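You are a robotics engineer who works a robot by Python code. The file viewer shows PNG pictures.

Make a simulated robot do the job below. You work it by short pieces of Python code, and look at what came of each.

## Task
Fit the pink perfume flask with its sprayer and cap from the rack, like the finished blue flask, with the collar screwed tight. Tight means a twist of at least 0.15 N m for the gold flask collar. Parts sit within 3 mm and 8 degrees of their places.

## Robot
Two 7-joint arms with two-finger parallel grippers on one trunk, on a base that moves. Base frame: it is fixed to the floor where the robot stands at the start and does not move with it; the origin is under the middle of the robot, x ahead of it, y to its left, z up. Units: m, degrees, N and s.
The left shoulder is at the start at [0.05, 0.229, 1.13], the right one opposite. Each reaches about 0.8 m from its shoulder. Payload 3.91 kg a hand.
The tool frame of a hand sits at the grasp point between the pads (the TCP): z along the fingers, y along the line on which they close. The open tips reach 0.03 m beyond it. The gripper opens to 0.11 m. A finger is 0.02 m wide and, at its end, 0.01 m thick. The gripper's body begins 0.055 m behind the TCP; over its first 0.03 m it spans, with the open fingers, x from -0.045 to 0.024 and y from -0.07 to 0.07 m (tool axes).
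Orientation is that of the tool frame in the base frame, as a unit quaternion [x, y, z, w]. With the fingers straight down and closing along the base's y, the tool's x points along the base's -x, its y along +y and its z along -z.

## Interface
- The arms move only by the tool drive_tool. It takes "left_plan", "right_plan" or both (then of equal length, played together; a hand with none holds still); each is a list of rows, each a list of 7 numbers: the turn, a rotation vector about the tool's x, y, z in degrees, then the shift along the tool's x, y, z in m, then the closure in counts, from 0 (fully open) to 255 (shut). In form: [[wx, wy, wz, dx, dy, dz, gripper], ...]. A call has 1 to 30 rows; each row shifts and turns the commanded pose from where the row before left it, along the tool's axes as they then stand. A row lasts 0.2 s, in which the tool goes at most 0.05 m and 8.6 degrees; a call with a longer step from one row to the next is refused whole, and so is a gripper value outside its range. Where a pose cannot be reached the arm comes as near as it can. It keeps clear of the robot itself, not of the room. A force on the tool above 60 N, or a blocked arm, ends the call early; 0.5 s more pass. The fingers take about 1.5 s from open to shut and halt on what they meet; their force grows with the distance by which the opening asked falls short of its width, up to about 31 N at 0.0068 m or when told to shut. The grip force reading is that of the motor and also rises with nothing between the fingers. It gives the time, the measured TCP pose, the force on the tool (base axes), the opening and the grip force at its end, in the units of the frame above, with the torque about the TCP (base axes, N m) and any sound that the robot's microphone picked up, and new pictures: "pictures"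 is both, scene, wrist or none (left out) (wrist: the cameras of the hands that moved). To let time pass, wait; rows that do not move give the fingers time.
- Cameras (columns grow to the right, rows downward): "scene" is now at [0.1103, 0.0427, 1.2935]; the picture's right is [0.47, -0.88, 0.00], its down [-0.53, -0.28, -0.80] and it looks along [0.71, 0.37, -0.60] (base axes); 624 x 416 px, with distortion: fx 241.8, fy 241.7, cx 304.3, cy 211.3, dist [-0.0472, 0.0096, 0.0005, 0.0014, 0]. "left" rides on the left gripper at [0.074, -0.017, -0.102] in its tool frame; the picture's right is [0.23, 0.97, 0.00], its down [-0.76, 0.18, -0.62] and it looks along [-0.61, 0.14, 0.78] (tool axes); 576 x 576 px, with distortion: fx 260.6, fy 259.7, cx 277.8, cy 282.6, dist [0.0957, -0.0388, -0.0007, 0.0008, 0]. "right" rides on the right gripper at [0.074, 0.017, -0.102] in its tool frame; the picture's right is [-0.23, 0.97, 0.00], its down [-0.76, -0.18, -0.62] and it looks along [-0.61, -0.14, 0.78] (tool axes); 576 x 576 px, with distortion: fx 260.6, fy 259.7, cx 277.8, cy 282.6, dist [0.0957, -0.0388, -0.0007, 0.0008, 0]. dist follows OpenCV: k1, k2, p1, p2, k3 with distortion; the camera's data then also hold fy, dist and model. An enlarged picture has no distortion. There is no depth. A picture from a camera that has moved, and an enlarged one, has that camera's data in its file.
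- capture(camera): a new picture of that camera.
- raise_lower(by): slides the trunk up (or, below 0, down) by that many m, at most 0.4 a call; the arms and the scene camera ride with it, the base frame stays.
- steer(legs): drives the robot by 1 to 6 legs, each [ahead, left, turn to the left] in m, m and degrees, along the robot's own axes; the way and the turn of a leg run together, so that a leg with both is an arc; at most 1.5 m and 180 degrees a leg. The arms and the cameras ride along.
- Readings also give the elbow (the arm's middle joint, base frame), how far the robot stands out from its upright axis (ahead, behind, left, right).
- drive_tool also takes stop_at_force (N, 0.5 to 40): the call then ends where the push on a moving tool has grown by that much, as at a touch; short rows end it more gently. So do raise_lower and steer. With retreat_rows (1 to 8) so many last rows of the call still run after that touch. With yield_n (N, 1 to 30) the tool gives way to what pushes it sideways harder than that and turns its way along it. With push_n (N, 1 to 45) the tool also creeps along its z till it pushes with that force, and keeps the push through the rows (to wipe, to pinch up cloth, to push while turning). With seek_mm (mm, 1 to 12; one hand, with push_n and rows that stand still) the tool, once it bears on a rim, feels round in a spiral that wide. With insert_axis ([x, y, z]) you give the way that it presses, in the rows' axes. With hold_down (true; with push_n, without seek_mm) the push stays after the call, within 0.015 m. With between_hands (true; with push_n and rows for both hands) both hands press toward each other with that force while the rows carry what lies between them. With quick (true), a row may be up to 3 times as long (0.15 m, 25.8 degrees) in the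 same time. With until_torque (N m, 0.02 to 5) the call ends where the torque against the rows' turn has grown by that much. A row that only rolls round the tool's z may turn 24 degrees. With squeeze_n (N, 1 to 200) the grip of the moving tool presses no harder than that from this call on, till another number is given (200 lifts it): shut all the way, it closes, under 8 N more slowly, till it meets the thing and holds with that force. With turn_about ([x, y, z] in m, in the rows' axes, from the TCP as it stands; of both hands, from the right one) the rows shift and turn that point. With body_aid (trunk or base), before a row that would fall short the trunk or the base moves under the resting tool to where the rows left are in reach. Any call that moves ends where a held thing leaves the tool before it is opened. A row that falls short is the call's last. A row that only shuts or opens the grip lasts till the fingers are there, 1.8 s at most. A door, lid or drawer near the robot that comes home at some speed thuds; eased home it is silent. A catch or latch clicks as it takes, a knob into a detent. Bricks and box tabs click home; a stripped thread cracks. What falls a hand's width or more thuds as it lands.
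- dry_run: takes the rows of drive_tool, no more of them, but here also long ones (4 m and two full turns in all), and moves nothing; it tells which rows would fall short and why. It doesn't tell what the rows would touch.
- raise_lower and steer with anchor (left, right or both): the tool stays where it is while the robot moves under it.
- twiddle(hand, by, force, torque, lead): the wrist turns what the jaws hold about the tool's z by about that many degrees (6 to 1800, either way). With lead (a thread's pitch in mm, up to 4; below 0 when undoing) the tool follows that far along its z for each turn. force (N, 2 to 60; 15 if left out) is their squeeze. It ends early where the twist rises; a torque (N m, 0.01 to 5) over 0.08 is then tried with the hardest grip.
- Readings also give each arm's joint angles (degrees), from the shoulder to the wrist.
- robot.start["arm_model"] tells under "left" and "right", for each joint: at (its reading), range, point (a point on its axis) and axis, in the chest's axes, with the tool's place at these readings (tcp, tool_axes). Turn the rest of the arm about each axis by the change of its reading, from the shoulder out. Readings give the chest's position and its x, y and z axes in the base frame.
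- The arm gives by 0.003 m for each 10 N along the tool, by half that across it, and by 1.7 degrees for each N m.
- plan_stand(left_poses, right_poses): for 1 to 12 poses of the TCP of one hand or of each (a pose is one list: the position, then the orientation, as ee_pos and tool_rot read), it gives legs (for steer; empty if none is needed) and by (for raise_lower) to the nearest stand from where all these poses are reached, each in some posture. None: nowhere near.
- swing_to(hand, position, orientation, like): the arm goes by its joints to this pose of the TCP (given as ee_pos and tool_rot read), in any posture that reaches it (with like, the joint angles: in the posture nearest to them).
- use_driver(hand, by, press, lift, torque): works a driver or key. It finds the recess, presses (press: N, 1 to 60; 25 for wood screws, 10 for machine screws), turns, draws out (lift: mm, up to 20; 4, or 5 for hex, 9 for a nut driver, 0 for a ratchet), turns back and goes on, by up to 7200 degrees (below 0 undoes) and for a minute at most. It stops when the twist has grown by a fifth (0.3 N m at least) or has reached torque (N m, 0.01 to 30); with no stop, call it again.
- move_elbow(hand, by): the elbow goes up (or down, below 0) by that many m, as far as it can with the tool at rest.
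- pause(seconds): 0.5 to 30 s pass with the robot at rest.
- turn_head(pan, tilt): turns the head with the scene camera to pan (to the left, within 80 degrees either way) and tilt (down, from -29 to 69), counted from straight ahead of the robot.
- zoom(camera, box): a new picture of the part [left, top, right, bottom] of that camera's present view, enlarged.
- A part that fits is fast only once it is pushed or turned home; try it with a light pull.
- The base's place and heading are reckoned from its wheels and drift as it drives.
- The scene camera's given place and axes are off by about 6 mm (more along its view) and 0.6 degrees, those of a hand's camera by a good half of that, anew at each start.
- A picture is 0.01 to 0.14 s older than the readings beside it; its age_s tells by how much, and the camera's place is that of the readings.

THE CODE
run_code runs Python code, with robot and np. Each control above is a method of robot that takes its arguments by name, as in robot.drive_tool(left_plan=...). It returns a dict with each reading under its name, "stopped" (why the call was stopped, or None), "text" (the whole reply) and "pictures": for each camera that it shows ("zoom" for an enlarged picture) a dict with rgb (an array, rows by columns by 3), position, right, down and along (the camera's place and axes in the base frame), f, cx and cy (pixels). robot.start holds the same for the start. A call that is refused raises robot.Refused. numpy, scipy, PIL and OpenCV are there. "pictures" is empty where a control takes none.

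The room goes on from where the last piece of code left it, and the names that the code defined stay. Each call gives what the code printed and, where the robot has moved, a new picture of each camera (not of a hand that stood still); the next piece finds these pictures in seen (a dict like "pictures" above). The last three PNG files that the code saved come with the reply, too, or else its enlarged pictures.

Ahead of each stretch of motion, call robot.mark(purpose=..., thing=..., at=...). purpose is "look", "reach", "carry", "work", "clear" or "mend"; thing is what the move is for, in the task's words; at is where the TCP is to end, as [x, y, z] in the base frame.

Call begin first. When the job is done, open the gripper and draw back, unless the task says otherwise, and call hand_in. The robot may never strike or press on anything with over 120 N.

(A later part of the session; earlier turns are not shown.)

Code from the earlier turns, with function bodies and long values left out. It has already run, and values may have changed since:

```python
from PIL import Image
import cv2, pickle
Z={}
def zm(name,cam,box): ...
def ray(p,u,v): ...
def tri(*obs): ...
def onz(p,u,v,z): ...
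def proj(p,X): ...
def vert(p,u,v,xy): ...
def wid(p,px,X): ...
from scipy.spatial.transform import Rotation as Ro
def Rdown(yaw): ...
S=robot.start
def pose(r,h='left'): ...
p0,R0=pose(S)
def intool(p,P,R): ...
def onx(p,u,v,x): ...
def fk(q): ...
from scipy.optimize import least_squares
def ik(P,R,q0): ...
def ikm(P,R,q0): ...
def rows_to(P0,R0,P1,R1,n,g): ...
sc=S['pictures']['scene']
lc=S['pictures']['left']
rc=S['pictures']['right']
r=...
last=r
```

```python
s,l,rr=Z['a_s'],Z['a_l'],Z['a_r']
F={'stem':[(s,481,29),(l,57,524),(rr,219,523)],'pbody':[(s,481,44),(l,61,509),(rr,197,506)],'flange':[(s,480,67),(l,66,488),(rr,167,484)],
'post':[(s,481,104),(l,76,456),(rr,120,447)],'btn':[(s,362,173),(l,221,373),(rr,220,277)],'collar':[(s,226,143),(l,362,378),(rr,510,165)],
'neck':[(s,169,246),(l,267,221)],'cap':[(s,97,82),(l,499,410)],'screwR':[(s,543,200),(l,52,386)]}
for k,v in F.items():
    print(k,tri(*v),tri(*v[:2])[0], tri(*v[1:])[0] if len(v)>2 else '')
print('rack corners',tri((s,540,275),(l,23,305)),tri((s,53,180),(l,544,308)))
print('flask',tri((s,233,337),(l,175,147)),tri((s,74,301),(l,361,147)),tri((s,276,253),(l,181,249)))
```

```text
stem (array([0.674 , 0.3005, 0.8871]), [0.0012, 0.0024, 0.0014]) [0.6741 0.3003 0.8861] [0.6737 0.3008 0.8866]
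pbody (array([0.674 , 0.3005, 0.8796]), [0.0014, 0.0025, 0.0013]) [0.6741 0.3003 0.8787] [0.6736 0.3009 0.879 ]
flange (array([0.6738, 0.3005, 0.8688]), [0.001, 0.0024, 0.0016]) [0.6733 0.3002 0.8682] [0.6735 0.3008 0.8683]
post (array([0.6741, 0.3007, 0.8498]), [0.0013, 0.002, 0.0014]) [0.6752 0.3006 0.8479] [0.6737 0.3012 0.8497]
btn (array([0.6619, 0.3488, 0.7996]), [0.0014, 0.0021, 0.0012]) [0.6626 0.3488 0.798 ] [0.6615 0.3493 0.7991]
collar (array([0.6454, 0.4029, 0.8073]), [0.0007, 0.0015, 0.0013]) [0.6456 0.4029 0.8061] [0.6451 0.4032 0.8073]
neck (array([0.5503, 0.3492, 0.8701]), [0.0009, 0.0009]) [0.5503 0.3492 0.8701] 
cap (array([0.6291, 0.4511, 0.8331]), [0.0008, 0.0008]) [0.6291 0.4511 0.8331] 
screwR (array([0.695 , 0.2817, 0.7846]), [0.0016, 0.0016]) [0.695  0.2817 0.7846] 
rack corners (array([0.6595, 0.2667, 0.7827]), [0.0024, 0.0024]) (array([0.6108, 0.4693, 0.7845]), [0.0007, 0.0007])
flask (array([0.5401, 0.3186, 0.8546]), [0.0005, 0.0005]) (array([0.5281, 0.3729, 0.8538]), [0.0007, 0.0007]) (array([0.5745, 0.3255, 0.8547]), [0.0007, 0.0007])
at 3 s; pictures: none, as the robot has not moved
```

```python
YAW=103.5
def G(w): return float(np.clip(round(255*(1-w/0.11)),0,255))
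def prof(n,e=2):
    w=np.ones(n)
    e=min(e,(n-1)//2)
    for i in range(e): w[i]=w[-1-i]=(i+1)/(e+1)
    return np.cumsum(w)/w.sum()
def mkrows(P0,R0,poses):
    rows=[];P=np.array(P0,float);R=R0
    for Pn,Rn,g in poses:
        rows.append([*map(float,np.degrees((R.inv()*Rn).as_rotvec())),*map(float,R.inv().apply(np.array(Pn)-P)),float(g)]);P=np.array(Pn,float);R=Rn
    return rows
def line(P0,R0,P1,R1,n,g0,g1=None,e=2):
    if g1 is None:g1=g0
    dr=(R0.inv()*R1).as_rotvec()
    return [(np.array(P0)+t*(np.array(P1)-P0),R0*Ro.from_rotvec(dr*t),g0+(g1-g0)*t) for t in prof(n,e)]
def show(r):
    P,R=pose(r);e=(R*Rdown(0).inv()).as_euler('xyz',degrees=True).round(2)
    print('t',r['time'],'stopped',r['stopped'],'P',P,'rpy',e,'F',r['left_force'],'T',r['left_torque'],'open',r['left_opening'],'gf',r['left_gripper_force'],'q',r['left_joint angles'])
    for ln in r['text'].split('\n'):
        if not ln.startswith(('left_','right_','time','trunk','robot x','stands','chest','head')): print('  >',ln)
def drive(poses,**kw):
    global last
    P,R=pose(last);last=robot.drive_tool(left_plan=mkrows(P,R,poses),**kw);show(last);return last
P,R=pose(last)
pl=line(P,R,[0.674,0.3007,0.945],Rdown(YAW),15,0,G(0.03))
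print(robot.dry_run(left_plan=mkrows(P,R,pl))['text'])
POSE_A=pose(last)
robot.mark(purpose="reach",thing="sprayer pump in the rack",at=[0.674,0.3007,0.901])
drive(pl);
```

```text
every row is in reach
t 7.3 stopped None P [0.6753 0.2995 0.9443] rpy [  0.11   0.23 103.49] F [0.1, 0.0, 0.3] T [-0.02, 0.03, 0.01] open 0.0298 gf 0.0 q [-45.8, 141.8, 43.4, 102.4, -58.6, 70.1, -31.9]
  > left joints allow a turn about the tool's z of: [140.0, -200.0]
at 7 s; pictures: scene, left
```

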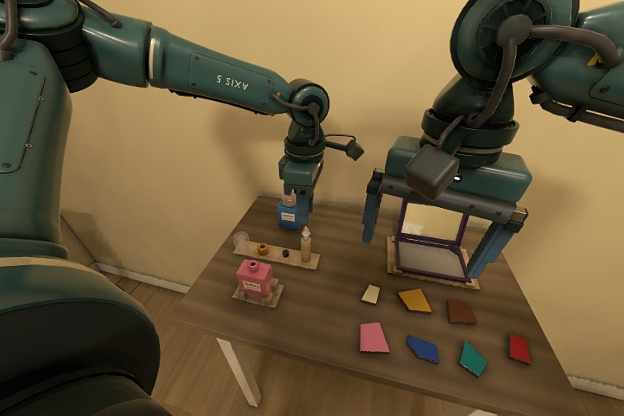

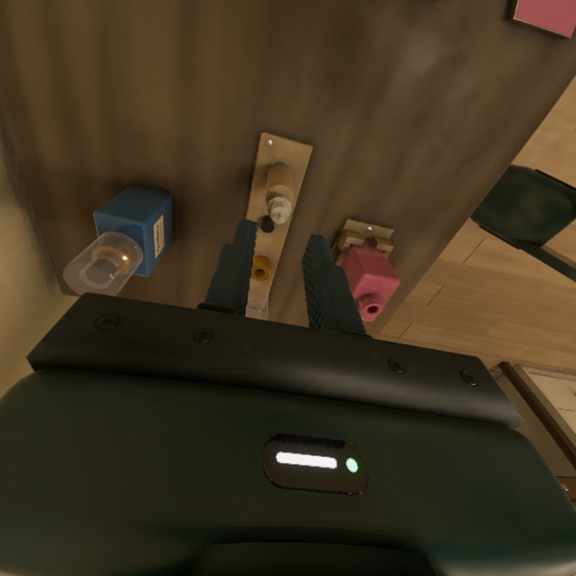

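```python
POSE_B=pose(last)
zm('b_l','left',[225,175,335,285]);zm('b_l2','left',[315,220,425,330]);zm('b_s','scene',[265,185,355,275])
```

```text
b_l 5.26 times; it has an f, cx and cy of its own {'position': array([0.7095, 0.2314, 1.0472]), 'right': array([-0.8926, -0.4509,  0.0032]), 'down': array([-0.352 ,  0.7012,  0.62  ]), 'along': array([-0.2818,  0.5523, -0.7846]), 'f': 1370.6, 'cx': 276.5, 'cy': 561.3, 'age_s': 0.014}
b_l2 5.25 times; it has an f, cx and cy of its own {'position': array([0.7095, 0.2314, 1.0472]), 'right': array([-0.8926, -0.4509,  0.0032]), 'down': array([-0.352 ,  0.7012,  0.62  ]), 'along': array([-0.2818,  0.5523, -0.7846]), 'f': 1368.4, 'cx': -185.4, 'cy': 327.2, 'age_s': 0.014}
b_s 4.58 times; it has an f, cx and cy of its own {'position': array([0.3278, 0.1224, 1.2238]), 'right': array([ 4.638e-01, -8.859e-01, -1.000e-04]), 'down': array([-0.5342, -0.2796, -0.7978]), 'along': array([ 0.7068,  0.3701, -0.6029]), 'f': 1107.0, 'cx': 285.8, 'cy': 120.8, 'age_s': 0.026}
at 7 s; pictures: 029_zoom.png, 030_zoom.png, 031_zoom.png
```

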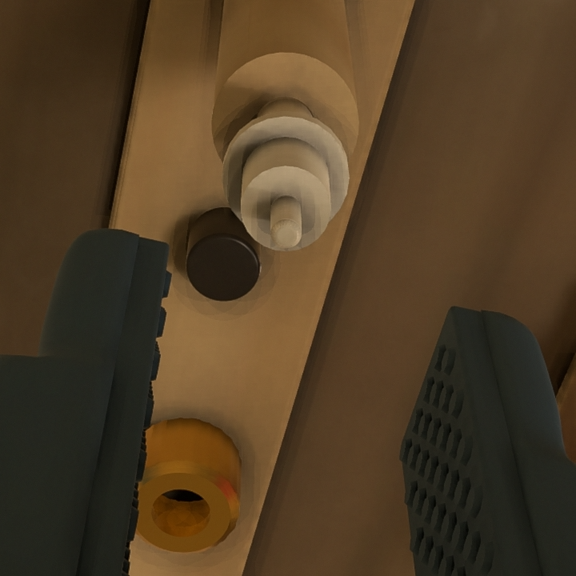

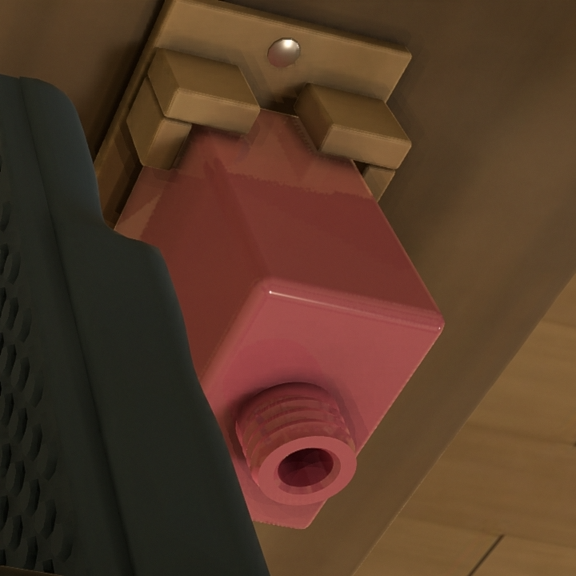

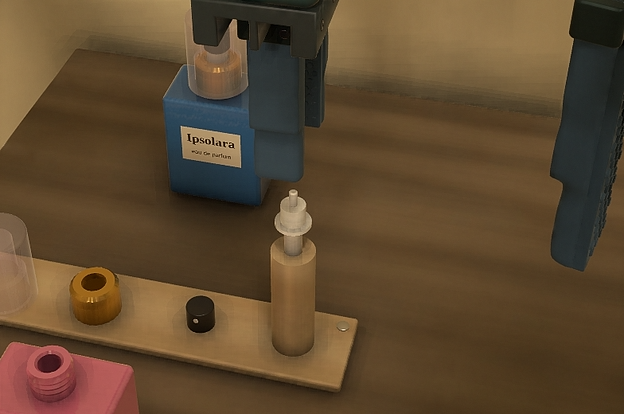

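```python
Z['b_s_']=Z['b_s']
# picture -> (camera, station, tool pose or None)
PIC={}
for n in('s1','s2','s3','s0'):PIC[n]=('scene','0',None)
PIC['r1']=('right','0',None)
for n in('l1','lf1','lf2'):PIC[n]=('left','0',(p0,R0))
PIC['a_s']=('scene','A',None);PIC['a_l']=('left','A',POSE_A);PIC['a_r']=('right','A',None)
PIC['b_l']=PIC['b_l2']=('left','B',POSE_B);PIC['b_s']=('scene','B',POSE_B)
OBS=[]
def ob(pt,*a):
    for i in range(0,len(a),3):OBS.append((pt,a[i],a[i+1],a[i+2]))
ob('neck','s2',315,166,'r1',423,336,'l1',236,389,'a_s',169,246,'a_l',267,221,'b_l2',306,469,'b_s',50,362)
ob('collar','s2',333,127,'r1',359,440,'a_s',226,143,'a_l',362,378,'a_r',510,165,'b_l',181,512,'b_s',94,282)
ob('stem','s3',338,75,'a_s',481,29,'a_l',57,524,'a_r',219,523,'b_l',286,234,'b_s',293,192)
ob('pbody','s3',338,95,'a_s',481,44,'a_l',61,509,'a_r',197,506,'b_l',286,208)
ob('flange','s3',338,121,'a_s',480,67,'a_l',66,488,'a_r',167,484,'b_l',285,173)
ob('post','s3',336,166,'a_s',481,104,'a_l',76,456,'a_r',120,447,'b_l',285,116)
ob('btn','s3',198,262,'a_s',362,173,'a_l',221,373,'a_r',220,277,'b_l',223,267,'b_s',200,306)
ob('cap','s2',215,68,'a_s',97,82,'a_l',499,410)
ob('screwR','s3',403,292,'a_s',543,200,'a_l',52,386,'b_s',343,328)
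ob('fscrew','s2',426,351,'r1',100,261,'l1',135,240,'a_l',160,101,'b_l2',284,52)
ob('screwL','s2',189,155,'r1',533,320,'l1',446,400,'a_l',526,325)
ob('ffr','s2',372,238,'r1',286,301,'l1',163,329,'a_s',233,337,'a_l',175,147,'b_l2',440,324)
# fingertip corners: (pic,u,v,sx,sy,opening)
TIP=[('lf1',459,77,1,-1,.11),('lf1',459,194,-1,-1,.11),('lf2',134,90,1,1,.11),('lf2',82,186,-1,1,.11),
('b_l',168,243,1,-1,.0298),('b_l',452,306,1,1,.0298),('b_l',400,457,-1,1,.0298)]
def corr(p,e):
    M=np.stack([p['right'],p['down'],p['along']],1).astype(float)
    q=dict(p);q['position']=np.array(p['position'])+M@e[:3]
    M2=M@Ro.from_rotvec(e[3:]).as_matrix();q['right'],q['down'],q['along']=M2.T;return q
def bundle(verbose=True):
    global CAL,PT,SH
    pts=sorted({o[0] for o in OBS});shots=sorted({PIC[o[1]][:2] for o in OBS}|{PIC[t[0]][:2] for t in TIP})
    cams=['scene','left','right']
    x0=np.r_[np.zeros(18+3+3+6*len(shots)),np.concatenate([tri(*[(Z[o[1]],o[2],o[3]) for o in OBS if o[0]==k])[0] for k in pts])]
    def unpack(x):
        return {c:x[6*i:6*i+6] for i,c in enumerate(cams)},x[18:21],x[21:24],{s:x[24+6*i:30+6*i] for i,s in enumerate(shots)},{k:x[24+6*len(shots)+3*i:27+6*len(shots)+3*i] for i,k in enumerate(pts)}
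    def f(x,det=False):
        C,dr,ft,sh,P=unpack(x);res=[];cache={};D=[]
        for k,n,u,v in OBS:
            if n not in cache:cache[n]=corr(Z[n],C[PIC[n][0]]+sh[PIC[n][:2]])
            X=P[k]
            if PIC[n][1]=='0':X=X+[dr[0]-dr[2]*(X[1]-.35),dr[1]+dr[2]*(X[0]-.6),0]
            e=proj(cache[n],X)[0]-[u,v];res+=list(e/1.2);D.append((k,n,e.round(1)))
        for n,u,v,sx,sy,w in TIP:
            Pt,Rt=PIC[n][2];X=Pt+Rt.apply([sx*(.0095+ft[0]),sy*(w/2+ft[1]),.03+ft[2]])
            e=proj(corr(Z[n],C[PIC[n][0]]),X)[0]-[u,v];res+=list(e/2.5);D.append(('tip',n,e.round(1)))
        res+=list(C['scene']/([.004,.004,.006]+[np.radians(.45)]*3))
        for c in cams[1:]:res+=list(C[c]/([.0025,.0025,.0035]+[np.radians(.28)]*3))
        res+=list(dr/[.005,.005,.01])+list(ft/[.001,.0007,.0007])
        for s in shots:res+=list(sh[s]/([.0004]*3+[np.radians(.06)]*3))
        return D if det else np.array(res)
    s=least_squares(f,x0,x_scale=1e-3)
    CAL,dr,ft,SH,PT=unpack(s.x)
    sd=np.sqrt(np.diag(np.linalg.inv(s.jac.T@s.jac)));sdp=unpack(sd)[4]
    if verbose:
        print('chi2',2*s.cost,len(s.fun)-len(x0),'drift',dr.round(4),'ft',ft.round(4))
        for c in cams:print(c,(CAL[c][:3]*1000).round(1),np.degrees(CAL[c][3:]).round(2))
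        for k in pts:print(k,PT[k].round(4),(sdp[k]*1000).round(1))
        print([d for d in f(s.x,True) if np.abs(d[2]).max()>2.5])
bundle()
```

```text
chi2 81.3527766081989 104 drift [-0.0004  0.0005  0.0019] ft [ 0.0003  0.0008 -0.    ]
scene [ 1.7  1.8 -0.4] [0.09 0.07 0.13]
left [-1.9  0.3 -2.9] [-0.14 -0.02 -0.4 ]
right [-2.4 -0.   2.5] [-0.26  0.05 -0.07]
btn [0.6648 0.3469 0.7974] [0.5 0.6 1.4]
cap [0.6321 0.4507 0.8309] [1.3 1.  1.9]
collar [0.6485 0.4018 0.8042] [0.5 0.6 1.4]
ffr [0.5411 0.3162 0.8549] [0.5 0.5 1.1]
flange [0.6764 0.2982 0.8675] [0.5 0.5 1.2]
fscrew [0.5611 0.306  0.7841] [0.6 0.5 1.2]
neck [0.5518 0.3469 0.8696] [0.5 0.5 1.1]
pbody [0.6762 0.2982 0.8784] [0.4 0.5 1.1]
post [0.6766 0.2979 0.8484] [0.5 0.5 1.2]
screwL [0.6213 0.463  0.7855] [1.  0.9 1.7]
screwR [0.6966 0.2792 0.7852] [1.2 0.7 1.7]
stem [0.6762 0.2983 0.8861] [0.4 0.5 1.1]
[('post', 'a_r', array([-3.5,  0.6])), ('post', 'b_l', array([-1. ,  3.8])), ('tip', 'lf1', array([-2.2,  4.6])), ('tip', 'lf2', array([ 1.6, -4. ])), ('tip', 'b_l', array([-0.2, -4.6]))]
at 7 s; pictures: none, as the robot has not moved
```

```python
P,R=pose(last)
drive(line(P,R,[0.6763,0.2982,0.8995],Rdown(YAW),4,G(0.03),G(0.022),e=1));
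POSE_C=pose(last)
zm('c_l','left',[230,200,340,310]);zm('c_s','scene',[275,200,345,270])
def overlay(name,cam,circles,fn):
    p=corr(Z[name],CAL[cam]);im=np.ascontiguousarray(Z[name]['rgb']).copy()
    for c,rad,col in circles:
        a=np.linspace(0,2*np.pi,24,endpoint=False);X=np.array(c)+np.stack([rad*np.cos(a),rad*np.sin(a),0*a],1)
        for u,v in proj(p,X):cv2.circle(im,(int(round(u)),int(round(v))),1,col,-1)
    Image.fromarray(im).save(fn)
P,R=pose(last)
for n,c in(('c_l','left'),('c_s','scene')):
    overlay(n,c,[([P[0],P[1],PT['pbody'][2]],.0058,(255,0,0)),([P[0],P[1],PT['flange'][2]],.0085,(0,255,0))],n+'.png')
```

```text
t 8.8 stopped None P [0.6752 0.2989 0.9014] rpy [ -0.3    0.2  103.56] F [0.3, 1.4, 0.0] T [0.01, 0.04, 0.02] open 0.0222 gf 0.1 q [-49.9, 142.8, 40.9, 103.8, -62.2, 63.9, -30.0]
  > left joints allow a turn about the tool's z of: [140.0, -200.0]
c_l 5.26 times; it has an f, cx and cy of its own {'position': array([0.7074, 0.2302, 1.0025]), 'right': array([-0.893 , -0.4501, -0.0022]), 'down': array([-0.3537,  0.6988,  0.6217]), 'along': array([-0.2782,  0.556 , -0.7832]), 'f': 1370.6, 'cx': 250.6, 'cy': 431.6, 'age_s': 0.041}
c_s 5.89 times; it has an f, cx and cy of its own {'position': array([0.3278, 0.1225, 1.2238]), 'right': array([ 0.4638, -0.8859,  0.    ]), 'down': array([-0.5342, -0.2797, -0.7977]), 'along': array([ 0.7067,  0.37  , -0.603 ]), 'f': 1424.2, 'cx': 278.5, 'cy': 66.7, 'age_s': 0.019}
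at 9 s; pictures: scene, left, c_l.png, c_s.png
```

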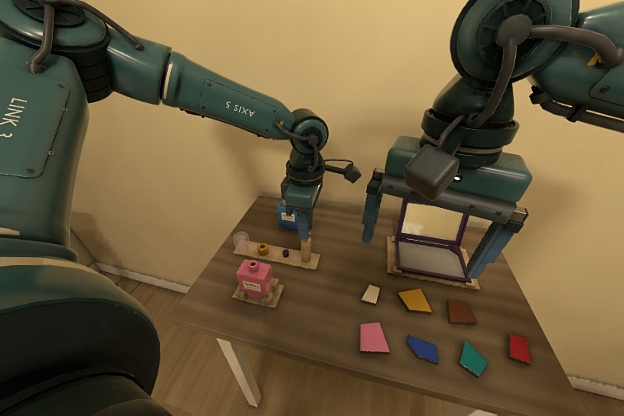

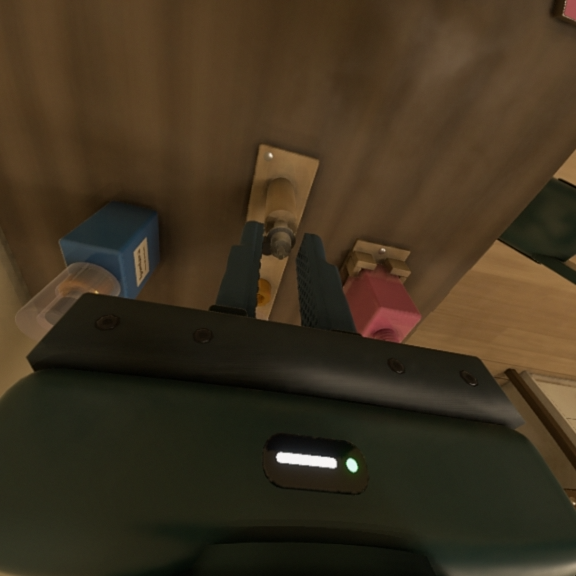

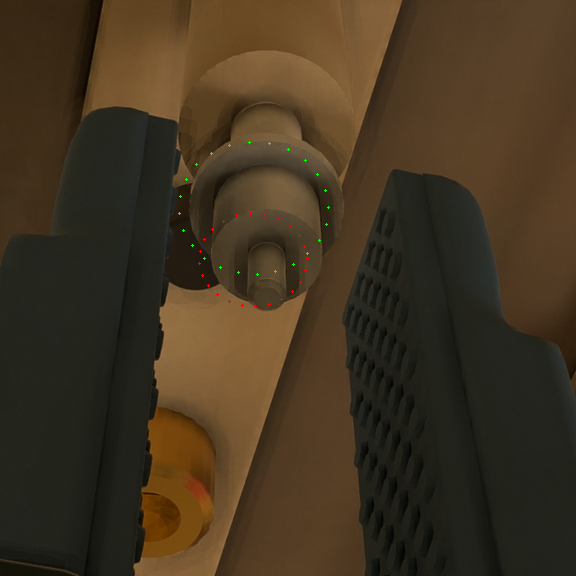

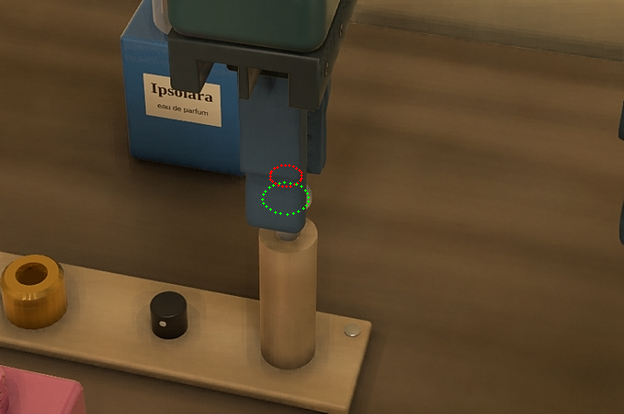

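```python
for n,ps in(('l1',(p0,R0)),('a_l',POSE_A),('b_l',POSE_B),('c_l',POSE_C)):
    q=intool(Z[n],*ps);print(n,q['position'].round(4),q['along'].round(4),q['right'].round(4))
r=robot.capture(camera='left');print(r.keys());print({k:v for k,v in r['pictures']['left'].items() if k!='rgb'})
q=corr(intool(Z['c_l'],*POSE_C),CAL['left'])
for u,v in[(178,121),(394,170),(343,318)]:print(onz(q,u,v,.03))
for zz in(.03,.032,.034):print(zz,onz(q,266,205,zz),onz(q,266,257,zz-.0109),wid(q,153,onz(q,266,205,zz)))
```

```text
l1 [ 0.0743 -0.0165 -0.1025] [-0.6073  0.1393  0.7822] [2.240e-01 9.746e-01 1.000e-04]
a_l [ 0.0747 -0.0177 -0.1022] [-0.6067  0.1381  0.783 ] [0.2253 0.9743 0.0027]
b_l [ 0.0746 -0.0172 -0.1026] [-0.606   0.1437  0.7824] [ 2.303e-01  9.731e-01 -4.000e-04]
c_l [ 0.0747 -0.0157 -0.1008] [-0.6084  0.1442  0.7803] [ 0.2282  0.9736 -0.0021]
dict_keys(['stopped', 'text', 'taken', 'pictures'])
{'position': array([0.7074, 0.2302, 1.0025]), 'right': array([-0.893 , -0.4501, -0.0022]), 'down': array([-0.3537,  0.6988,  0.6217]), 'along': array([-0.2782,  0.556 , -0.7832]), 'f': 260.6, 'cx': 277.8, 'cy': 282.6, 'fy': 259.7, 'dist': array([ 0.0957, -0.0388, -0.0007,  0.0008,  0.    ]), 'model': 'radial', 'age_s': 0.041}
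[ 0.0106 -0.0106  0.03  ]
[0.0104 0.0133 0.03  ]
[-0.0094  0.0132  0.03  ]
0.03 [0.003  0.0009 0.03  ] [0.003  0.0008 0.0191] 0.016843607130912156
0.032 [0.0019 0.0012 0.032 ] [0.0018 0.0011 0.0211] 0.017097269632093313
0.034 [0.0008 0.0014 0.034 ] [0.0006 0.0014 0.0231] 0.01734932186924679
at 9 s; pictures: none, as the robot has not moved
```

```python
mp=np.array([0.0745,-0.0172,-0.1021]);mr=np.array([0.2253,0.9743,0.]);ma=np.array([-0.6068,0.1403,0.7824]);ma-=mr*(ma@mr)/(mr@mr);ma/=np.linalg.norm(ma);mr/=np.linalg.norm(mr)
MM=Ro.from_matrix(np.stack([mr,np.cross(ma,mr),ma],1))
def cpose(p):
    R=Ro.from_matrix(np.stack([p['right'],p['down'],p['along']],1))*MM.inv()
    return np.array(p['position'])-R.apply(mp),R
def rpy(R): return (R*Rdown(0).inv()).as_euler('xyz',degrees=True).round(2)
PIC['c_l']=('left','C',None);PIC['c_s']=('scene','C',None)
for n in PIC:
    if PIC[n][0]=='left':
        PIC[n]=(PIC[n][0],PIC[n][1],cpose(Z[n]));print(n,PIC[n][2][0].round(4),rpy(PIC[n][2][1]))
ob('flange','c_l',266,205);ob('pbody','c_l',266,257);ob('stem','c_l',266,295)
ob('btn','c_s',169,304);ob('collar','c_s',33,272)
TIP+=[('c_l',178,121,1,-1,.0222),('c_l',394,170,1,1,.0222),('c_l',343,318,-1,1,.0222)]
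bundle()
```

```text
l1 [0.2299 0.2673 1.1567] [ 0.11 -0.02  0.03]
lf1 [0.2299 0.2673 1.1567] [ 0.11 -0.02  0.03]
lf2 [0.2299 0.2673 1.1567] [ 0.11 -0.02  0.03]
a_l [0.4475 0.3467 1.0871] [-0.05  0.01  0.  ]
b_l [0.6749 0.2992 0.9448] [  0.13   0.24 103.78]
b_l2 [0.6749 0.2992 0.9448] [  0.13   0.24 103.78]
c_l [0.6733 0.2985 0.9003] [-1.4000e-01  5.0000e-02  1.0373e+02]
chi2 99.27795993982365 120 drift [-0.001   0.0002  0.0024] ft [ 0.0004  0.0008 -0.    ]
scene [ 1.1  1.7 -0.3] [0.05 0.12 0.15]
left [-1.2  0.7 -2.9] [-0.07 -0.12 -0.35]
right [-2.1 -0.6  2.1] [-0.25  0.01 -0.06]
btn [0.6636 0.3463 0.7985] [0.4 0.5 1.2]
cap [0.6311 0.4498 0.8319] [1.2 1.  1.8]
collar [0.6475 0.401  0.8053] [0.5 0.6 1.2]
ffr [0.5403 0.3159 0.8558] [0.5 0.4 1. ]
flange [0.675  0.2976 0.8685] [0.3 0.5 1.1]
fscrew [0.5602 0.3056 0.7852] [0.5 0.5 1.1]
neck [0.551  0.3464 0.8705] [0.5 0.4 1. ]
pbody [0.6749 0.2978 0.8794] [0.3 0.5 1. ]
post [0.6753 0.2974 0.8494] [0.4 0.5 1.1]
screwL [0.6203 0.4619 0.7867] [1.  0.9 1.6]
screwR [0.695  0.2786 0.7866] [1.1 0.6 1.6]
stem [0.6749 0.2978 0.887 ] [0.3 0.5 1. ]
[('post', 'a_r', array([-3.6,  0.6])), ('post', 'b_l', array([-1. ,  3.8])), ('tip', 'lf1', array([-2.1,  6.8])), ('tip', 'b_l', array([ 1. , -5.2]))]
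at 9 s; pictures: none, as the robot has not moved
```

```python
CMD=[np.array([0.675,0.2994,0.9002]),Rdown(YAW)]
def step(d,n,g,dyaw=0,e=2,g1=None):
    # rows for a shift d (base axes) and a yaw, from the tracked commanded pose
    P,R=CMD;return line(P,R,P+np.array(d,float),Ro.from_euler('z',dyaw,degrees=True)*R,n,g,g1,e)
def go(poses,**kw):
    global last
    last=robot.drive_tool(left_plan=mkrows(CMD[0],CMD[1],poses),**kw)
    if last['stopped'] or kw.get('push_n'): CMD[0],CMD[1]=pose(last)
    else: CMD[0],CMD[1]=np.array(poses[-1][0]),poses[-1][1]
    show(last);print('  cmd',CMD[0].round(4),rpy(CMD[1]));return last
go([(CMD[0],CMD[1],255)],squeeze_n=16)
zm('d_l','left',[230,200,340,310])
if 0.007<last['left_opening']<0.014:
    robot.mark(purpose="carry",thing="sprayer pump into the pink flask",at=[0.551,0.3465,0.903])
    go(step([0,0,0.10],8,255))
    zm('e_l','left',[220,150,350,280]);zm('e_s','scene',[265,160,355,250])
```

```text
t 9.8 stopped None P [0.675  0.2988 0.9013] rpy [ -0.3    0.2  103.56] F [0.5, -0.3, -0.5] T [0.0, 0.0, 0.02] open 0.011 gf 14.2 q [-49.9, 142.8, 40.9, 103.8, -62.2, 63.9, -29.9]
  > left joints allow a turn about the tool's z of: [140.0, -200.0]
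  cmd [0.675  0.2994 0.9002] [  0.    0.  103.5]
d_l 5.26 times; it has an f, cx and cy of its own {'position': array([0.7072, 0.2301, 1.0025]), 'right': array([-0.893 , -0.4501, -0.0019]), 'down': array([-0.3536,  0.699 ,  0.6216]), 'along': array([-0.2784,  0.5558, -0.7833]), 'f': 1370.6, 'cx': 250.6, 'cy': 431.6, 'age_s': 0.036}
t 11.8 stopped None P [0.675  0.2984 1.0002] rpy [ -0.3    0.2  103.49] F [0.2, -1.1, 0.1] T [-0.01, 0.02, 0.0] open 0.011 gf 14.3 q [-42.7, 141.1, 48.7, 98.9, -56.1, 79.0, -32.9]
  > left joints allow a turn about the tool's z of: [140.0, -210.0]
  cmd [0.675  0.2994 1.0002] [  0.    0.  103.5]
e_l 4.46 times; it has an f, cx and cy of its own {'position': array([0.709 , 0.2301, 1.1019]), 'right': array([-0.8936, -0.4489, -0.0027]), 'down': array([-0.3531,  0.6989,  0.622 ]), 'along': array([-0.2774,  0.5568, -0.783 ]), 'f': 1162.1, 'cx': 256.5, 'cy': 583.8, 'age_s': 0.045}
e_s 4.58 times; it has an f, cx and cy of its own {'position': array([0.3277, 0.1224, 1.2237]), 'right': array([ 0.4638, -0.8859,  0.    ]), 'down': array([-0.5341, -0.2796, -0.7978]), 'along': array([ 0.7068,  0.3701, -0.6029]), 'f': 1108.1, 'cx': 285.7, 'cy': 236.0, 'age_s': 0.023}
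at 12 s; pictures: scene, left, 038_zoom.png, 040_zoom.png, 041_zoom.png
```

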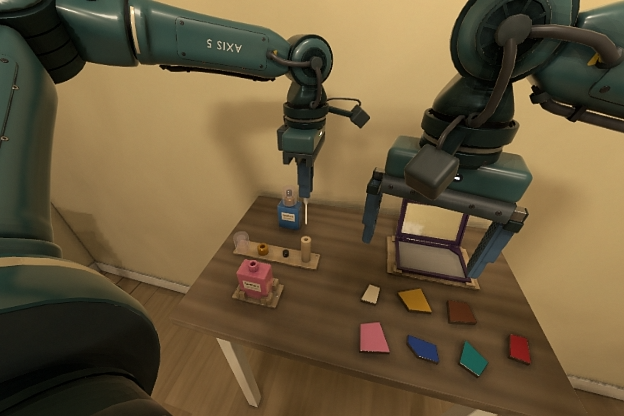

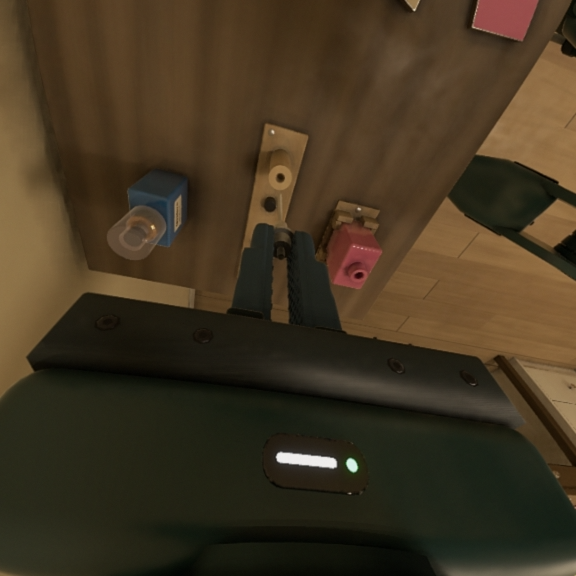

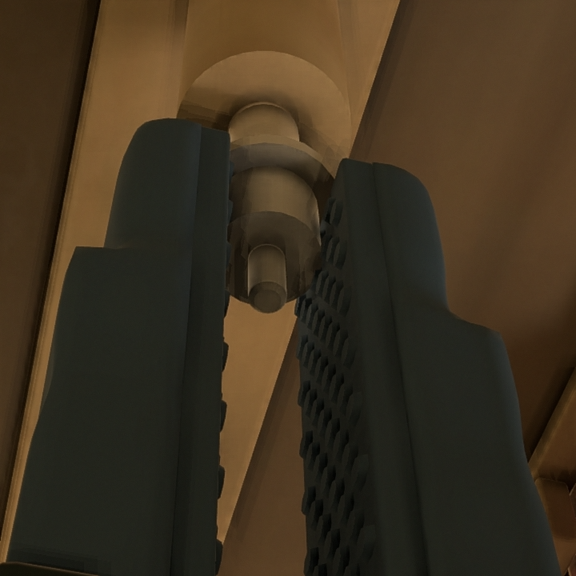

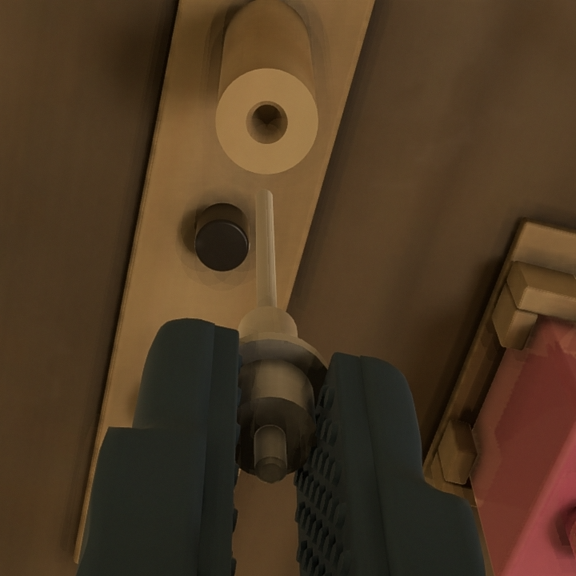

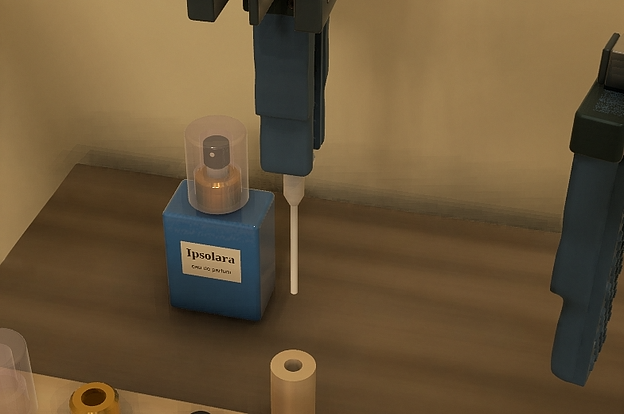

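```python
def C(n): return corr(Z[n],CAL[PIC[n][0]] if n in PIC else CAL[{'l':'left','s':'scene','r':'right'}[n.split('_')[1][0]]])
print(cpose(Z['e_l'])[0].round(4),rpy(cpose(Z['e_l'])[1]))
print('tube end',tri((C('e_l'),263.5,196),(C('e_s'),294,292)))
print('post',tri((C('e_l'),267,121),(C('e_s'),293,366)))
print('cone',tri((C('e_l'),267,305),(C('e_s'),294,204)))
print('btn',tri((C('e_l'),222,245),(C('a_s'),362,173)))
print('stem',onz(C('e_l'),270,469,.987),onz(C('e_l'),270,437,.9794))
```

```text
[0.675  0.2985 0.9997] [-1.6000e-01  2.0000e-02  1.0366e+02]
tube end (array([0.6763, 0.2982, 0.8947]), [0.0001, 0.0001])
post (array([0.6756, 0.2984, 0.8486]), [0.0001, 0.0001])
cone (array([0.6763, 0.2975, 0.9441]), [0.0011, 0.0011])
btn (array([0.6645, 0.3469, 0.7979]), [0.0002, 0.0002])
stem [0.6757 0.2971 0.987 ] [0.6756 0.2972 0.9794]
at 12 s; pictures: none, as the robot has not moved
```

```python
go(step(np.array([0.5503,0.3489,0.984])-CMD[0],7,255))
zm('f_l','left',[235,150,335,250]);zm('f_s','scene',[220,205,290,285])
```

```text
t 13.7 stopped None P [0.5499 0.3462 0.9826] rpy [ -0.14   0.18 103.56] F [-0.4, -1.2, -1.1] T [0.01, 0.04, 0.01] open 0.011 gf 14.3 q [-27.5, 118.4, 42.7, 127.3, -63.1, 83.8, -23.8]
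  > left joints allow a turn about the tool's z of: [150.0, -210.0]
  cmd [0.5503 0.3489 0.984 ] [  0.    0.  103.5]
f_l 5.79 times; it has an f, cx and cy of its own {'position': array([0.5858, 0.2789, 1.0854]), 'right': array([-0.8934, -0.4493, -0.0028]), 'down': array([-0.3538,  0.6998,  0.6206]), 'along': array([-0.2769,  0.5554, -0.7841]), 'f': 1508.5, 'cx': 246.9, 'cy': 758.6, 'age_s': 0.019}
f_s 5.12 times; it has an f, cx and cy of its own {'position': array([0.3278, 0.1224, 1.2237]), 'right': array([ 0.4638, -0.8859,  0.    ]), 'down': array([-0.5342, -0.2797, -0.7978]), 'along': array([ 0.7068,  0.37  , -0.6029]), 'f': 1237.0, 'cx': 566.6, 'cy': 32.5, 'age_s': 0.032}
at 14 s; pictures: scene, left, 044_zoom.png, 045_zoom.png
```

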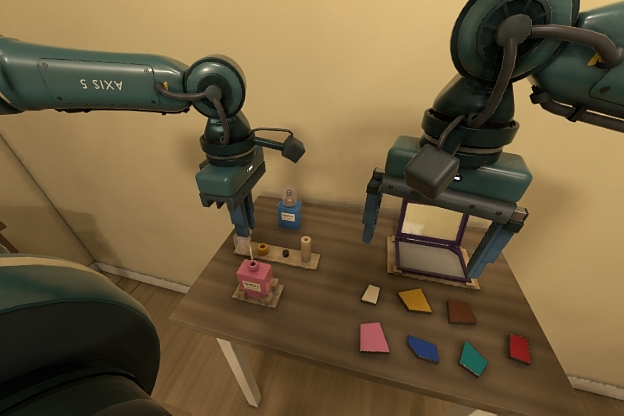

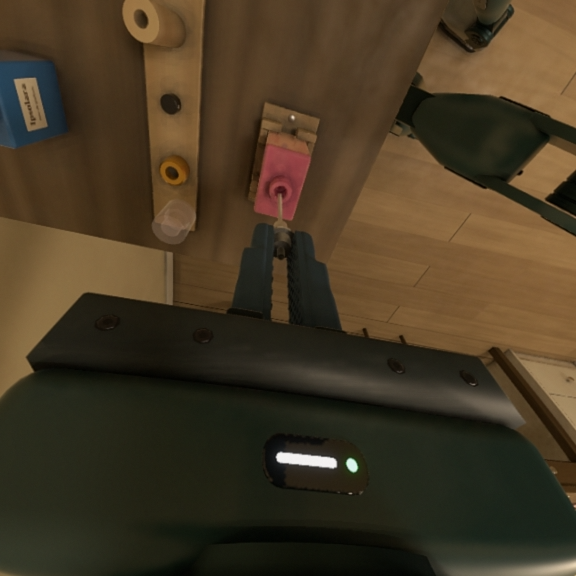

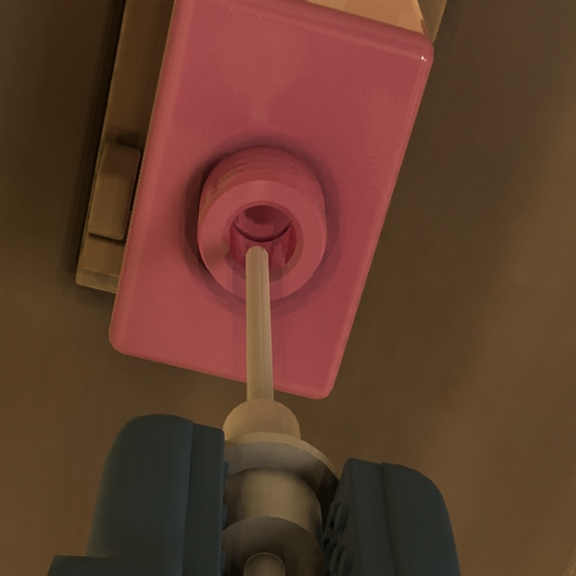

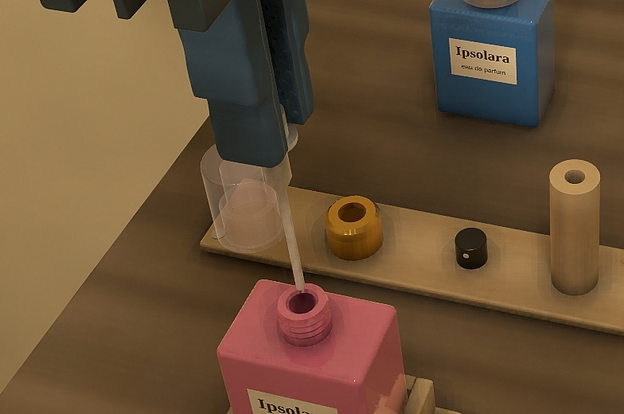

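```python
print(cpose(Z['f_l'])[0].round(4),rpy(cpose(Z['f_l'])[1]))
print('tube end',tri((C('f_l'),257,255),(C('f_s'),301,289)))
print('neck',tri((C('f_l'),262,237),(C('f_s'),303,301)))
print('body',onz(C('f_l'),271,575,.9634),onz(C('f_l'),262,432,.932))
X=tri((C('f_l'),262,237),(C('f_s'),303,301))[0];print('bore',wid(C('f_l'),66,X),'neck',wid(C('f_l'),127,X),'lower body',wid(C('f_l'),77,[.551,.347,.934]))
print('cone',tri((C('f_l'),262,432),(C('f_s'),282,173)))
```

```text
[0.5519 0.3471 0.9831] [ -0.19   0.12 103.68]
tube end (array([0.5527, 0.3476, 0.8753]), [0.0002, 0.0002])
neck (array([0.5522, 0.347 , 0.8694]), [0.0004, 0.0004])
body [0.5517 0.3459 0.9634] [0.5523 0.3467 0.932 ]
bore 0.009595594354704768 neck 0.018464249743144024 lower body 0.008628565893572053
cone (array([0.5527, 0.346 , 0.934 ]), [0.0002, 0.0002])
at 14 s; pictures: none, as the robot has not moved
```

```python
go(step([0,0.0005,-0.044],4,255,e=1))
zm('g_l','left',[235,170,335,270]);zm('g_s','scene',[220,215,290,285])
if abs(last['left_force'][2])<3:
    go(step([0,0.0002,-0.0385],8,255,e=0),stop_at_force=4)
    zm('h_l','left',[235,190,335,290])
```

```text
t 14.9 stopped None P [0.5511 0.3469 0.9405] rpy [ -0.14   0.18 103.56] F [-1.0, -0.4, -0.2] T [0.02, -0.02, 0.02] open 0.011 gf 13.8 q [-31.5, 117.8, 38.8, 130.3, -69.4, 77.9, -21.9]
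  > left joints allow a turn about the tool's z of: [150.0, -210.0]
  cmd [0.5503 0.3494 0.94  ] [  0.    0.  103.5]
g_l 5.78 times; it has an f, cx and cy of its own {'position': array([0.5838, 0.2804, 1.0425]), 'right': array([-8.935e-01, -4.490e-01, -3.000e-04]), 'down': array([-0.3518,  0.6995,  0.622 ]), 'along': array([-0.2791,  0.5559, -0.7829]), 'f': 1507.1, 'cx': 246.7, 'cy': 645.5, 'age_s': 0.014}
g_s 5.84 times; it has an f, cx and cy of its own {'position': array([0.3277, 0.1224, 1.2237]), 'right': array([ 0.4638, -0.8859,  0.    ]), 'down': array([-0.5341, -0.2797, -0.7978]), 'along': array([ 0.7068,  0.37  , -0.6029]), 'f': 1412.0, 'cx': 602.6, 'cy': -21.5, 'age_s': 0.026}
t 17.3 stopped stopped in row 8 (left hand): the force on the tool changed by as much as was asked; the commanded pose now lies on the row's line, as far along as the tool got P [0.5511 0.3484 0.9035] rpy [ -0.14   0.18 103.49] F [-0.1, 0.3, 1.8] T [0.02, -0.01, 0.0] open 0.011 gf 14.2 q [-36.6, 117.6, 36.6, 131.6, -75.4, 73.2, -20.2]
  > left joints allow a turn about the tool's z of: [150.0, -200.0]
  > stopped in row 8 (left hand): the force on the tool changed by as much as was asked; the commanded pose now lies on the row's line, as far along as the tool got
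  cmd [0.5511 0.3484 0.9035] [ -0.14   0.18 103.49]
h_l 5.78 times; it has an f, cx and cy of its own {'position': array([0.584 , 0.2797, 1.004 ]), 'right': array([-0.8934, -0.4492, -0.0018]), 'down': array([-0.3526,  0.6989,  0.6223]), 'along': array([-0.2783,  0.5566, -0.7827]), 'f': 1507.1, 'cx': 246.7, 'cy': 531.9, 'age_s': 0.037}
at 17 s; pictures: scene, left, 048_zoom.png, 049_zoom.png, 051_zoom.png
```

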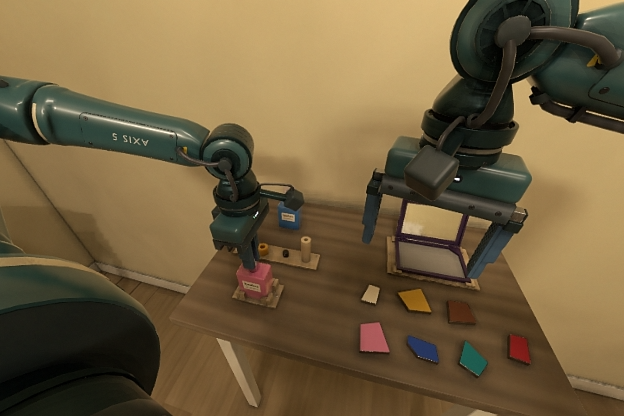

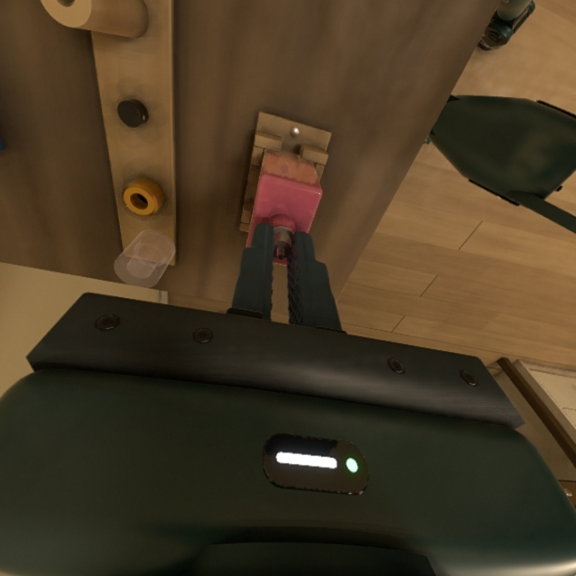

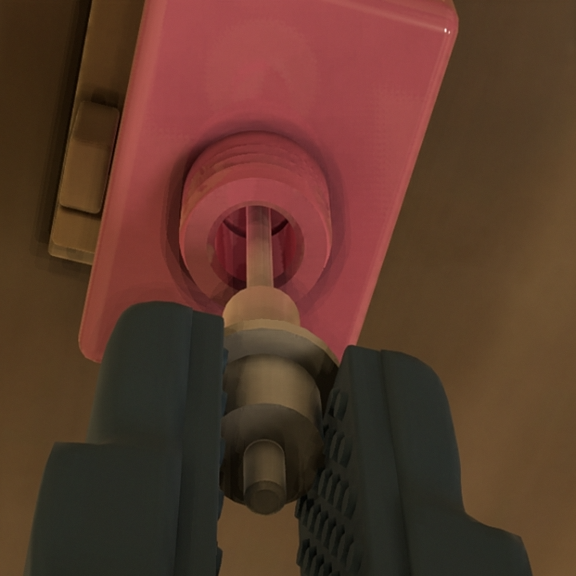

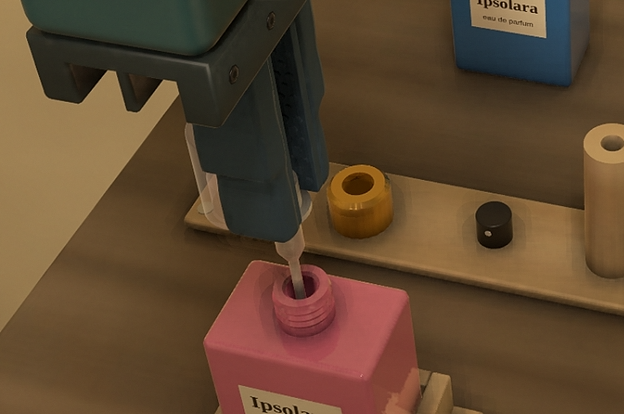

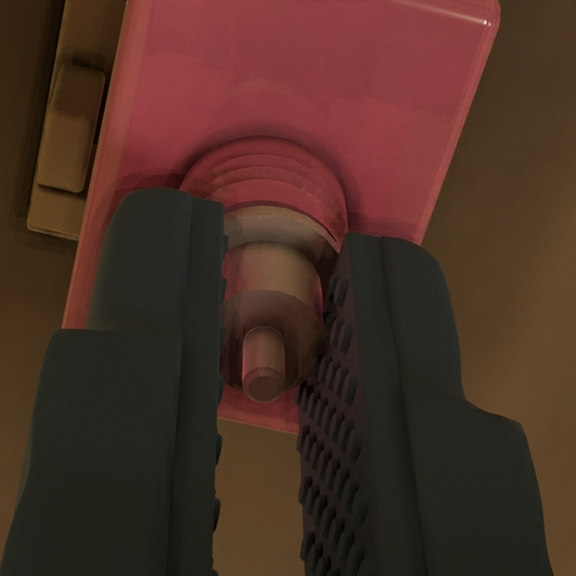

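```python
from scipy.interpolate import PchipInterpolator
CMD[0]=np.array([0.5503,0.3496,0.9032]);CMD[1]=Rdown(YAW)
def curve(way,n,g0,g1=None,yaw1=None,e=2,gfrac=1.0):
    W=np.array([CMD[0]]+[np.array(w,float) for w in way]);s=np.r_[0,np.cumsum(np.linalg.norm(np.diff(W,axis=0),axis=1))];s/=s[-1]
    f=PchipInterpolator(s,W);g1=g0 if g1 is None else g1
    R1=CMD[1] if yaw1 is None else Rdown(yaw1);dr=(CMD[1].inv()*R1).as_rotvec()
    return [(f(t),CMD[1]*Ro.from_rotvec(dr*t),g0+(g1-g0)*min(1,t/gfrac)) for t in prof(n,e)]
robot.mark(purpose="clear",thing="sprayer pump",at=[0.5503,0.3496,0.935])
go([(CMD[0],CMD[1],G(0.024))])
robot.mark(purpose="reach",thing="gold collar",at=[0.6475,0.402,0.822])
go(curve([[0.5503,0.3496,0.93],[0.575,0.363,0.945],[0.635,0.395,0.91],[0.6475,0.4022,0.855]],11,G(0.024),G(0.04),gfrac=0.5))
zm('i_l','left',[230,175,340,285]);zm('i_s','scene',[220,215,290,285])
```

```text
t 17.9 stopped None P [0.5494 0.3478 0.9044] rpy [ -0.14   0.18 103.56] F [0.0, 0.2, 0.1] T [-0.05, 0.0, 0.0] open 0.024 gf 0.0 q [-36.5, 117.6, 36.6, 131.8, -75.4, 73.1, -20.0]
  > left joints allow a turn about the tool's z of: [150.0, -200.0]
  cmd [0.5503 0.3496 0.9032] [  0.    0.  103.5]
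t 20.6 stopped None P [0.6474 0.401  0.8564] rpy [ -0.29  -0.37 103.49] F [-0.5, 0.3, 0.5] T [0.02, 0.0, 0.0] open 0.0404 gf 0.1 q [-50.7, 124.2, 36.1, 108.1, -75.1, 65.8, -37.3]
  > left joints allow a turn about the tool's z of: [130.0, -220.0]
  cmd [0.6475 0.4022 0.855 ] [  0.    0.  103.5]
i_l 5.26 times; it has an f, cx and cy of its own {'position': array([0.6813, 0.3321, 0.9575]), 'right': array([-0.8933, -0.4494, -0.0048]), 'down': array([-0.3526,  0.6942,  0.6275]), 'along': array([-0.2787,  0.5622, -0.7786]), 'f': 1369.5, 'cx': 250.7, 'cy': 561.0, 'age_s': 0.04}
i_s 5.84 times; it has an f, cx and cy of its own {'position': array([0.3278, 0.1224, 1.2246]), 'right': array([ 0.4638, -0.8859,  0.    ]), 'down': array([-0.5342, -0.2796, -0.7978]), 'along': array([ 0.7068,  0.37  , -0.6029]), 'f': 1412.0, 'cx': 602.6, 'cy': -21.5, 'age_s': 0.019}
at 21 s; pictures: scene, left, 055_zoom.png, 056_zoom.png
```

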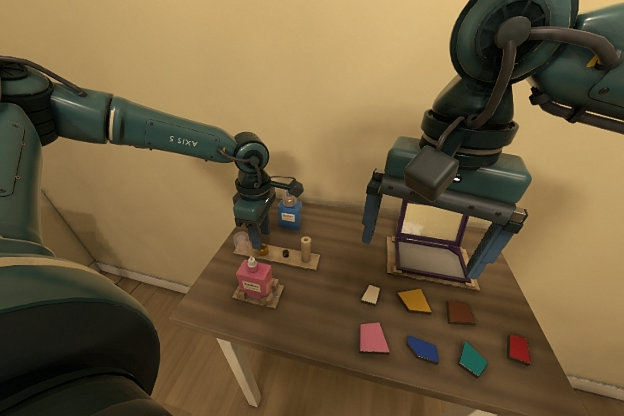

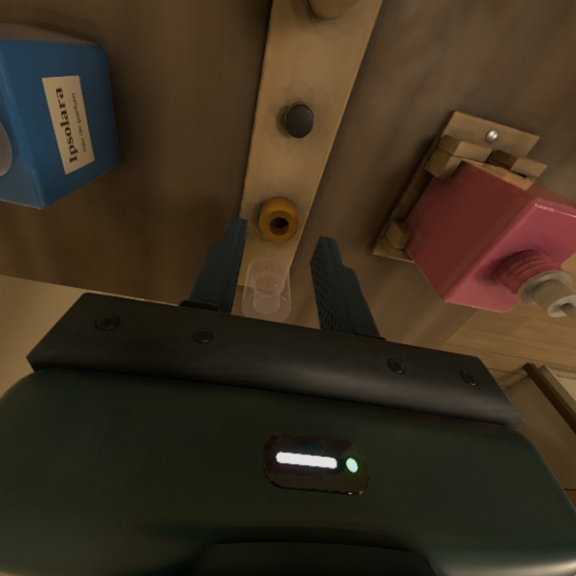

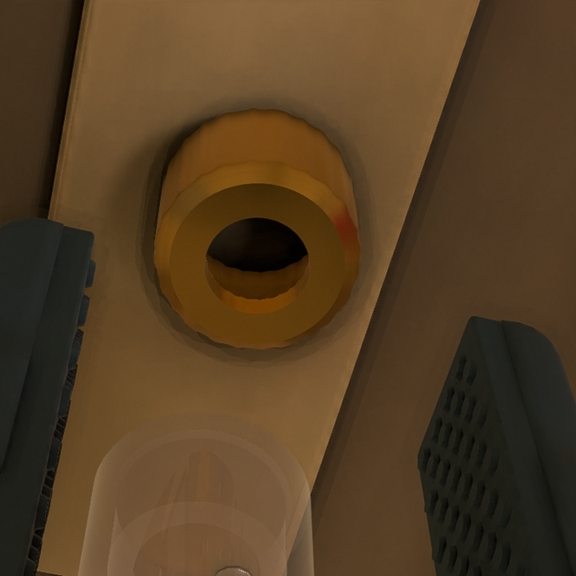

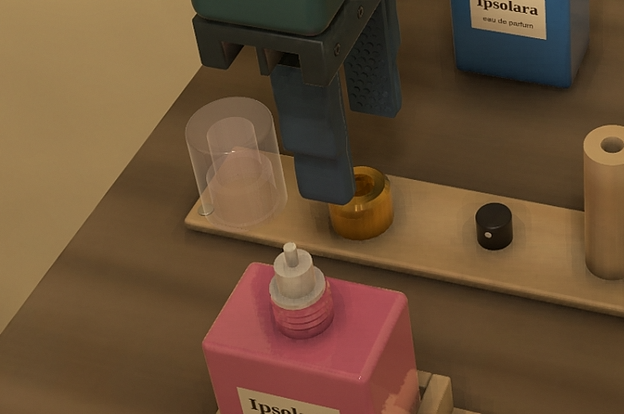

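```python
def T(n):
    q=dict(Z[n]);M=MM.as_matrix();q['position']=mp;q['right'],q['down'],q['along']=M.T
    return corr(q,CAL['left'])
def fitcirc(p,pts,z):
    X=np.array([onz_(p,u,v,z)[:2] for u,v in pts]);A=np.c_[2*X,np.ones(len(X))];s=np.linalg.lstsq(A,(X**2).sum(1),rcond=None)[0]
    return (s[:2]*1000).round(2),round(2000*float(np.sqrt(s[2]+s[:2]@s[:2])),2)
def onz_(p,u,v,z):
    o,d=ray(p,u,v);return o+d*(z-o[2])/d[2]
q=T('i_l')
for u,v in[(94,233),(472,317),(418,458)]:print(onz(q,u,v,.03))
print(cpose(Z['i_l'])[0].round(4),rpy(cpose(Z['i_l'])[1]))
for z in(.049,.0505,.052):
    print(z,fitcirc(q,[(170,266),(345,263),(257,183),(257,346)],z),fitcirc(q,[(206,266),(309,266),(257,217),(257,315)],z))
print(tri((C('i_l'),257.5,265),(C('g_s'),357,184)))
for z in(.067,.069,.071): print(z,onz(q,260,110,z))
print('outer',onz(q,155,252,.0535),onz(q,359,255,.0535),onz(q,257,161,.0535))
print('stem top',tri((C('i_s'),290,247),(corr(seen['left'],CAL['left']),566,312)))
print('pbody',vert(C('i_s'),293,263,[.5515,.3467]),vert(C('i_s'),298,290,[.5515,.3467]))
```

```text
[ 0.0099 -0.0211  0.03  ]
[0.0097 0.021  0.03  ]
[-0.0096  0.0209  0.03  ]
[0.6471 0.4012 0.8559] [ -0.19  -0.4  103.69]
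0.049 (array([ 0.79, -1.15]), 21.64) (array([ 0.87, -1.17]), 12.88)
0.0505 (array([ 0.06, -0.98]), 21.85) (array([ 0.14, -0.99]), 13.01)
0.052 (array([-0.67, -0.81]), 22.07) (array([-0.59, -0.82]), 13.13)
(array([0.6479, 0.4022, 0.8037]), [0.0, 0.0])
0.067 [ 0.0134 -0.0039  0.067 ]
0.069 [ 0.0127 -0.0037  0.069 ]
0.071 [ 0.012  -0.0035  0.071 ]
outer [-0.0023 -0.0136  0.0535] [0.0033 0.0113 0.0535] [ 0.0122 -0.0039  0.0535]
stem top (array([0.5532, 0.3495, 0.8855]), [0.0008, 0.0008])
pbody [0.5505 0.3477 0.8823] [0.5505 0.3477 0.8695]
at 21 s; pictures: none, as the robot has not moved
```

```python
go(step([0.001,0.0005,-0.0335],4,G(0.04),e=1,g1=G(0.034)))
zm('j_l','left',[230,200,340,310])
```

```text
t 22.2 stopped None P [0.6497 0.4001 0.8223] rpy [ -0.29  -0.37 103.4 ] F [0.2, 0.0, 0.3] T [-0.03, -0.01, 0.0] open 0.0346 gf 0.1 q [-55.3, 125.6, 34.7, 107.1, -77.4, 60.7, -36.4]
  > left joints allow a turn about the tool's z of: [130.0, -220.0]
  cmd [0.6485 0.4027 0.8215] [  0.    0.  103.5]
j_l 5.26 times; it has an f, cx and cy of its own {'position': array([0.6839, 0.3317, 0.9252]), 'right': array([-0.8932, -0.4496, -0.004 ]), 'down': array([-0.3526,  0.695 ,  0.6265]), 'along': array([-0.2789,  0.561 , -0.7794]), 'f': 1370.6, 'cx': 250.6, 'cy': 431.6, 'age_s': 0.016}
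at 22 s; pictures: scene, left, 059_zoom.png
```

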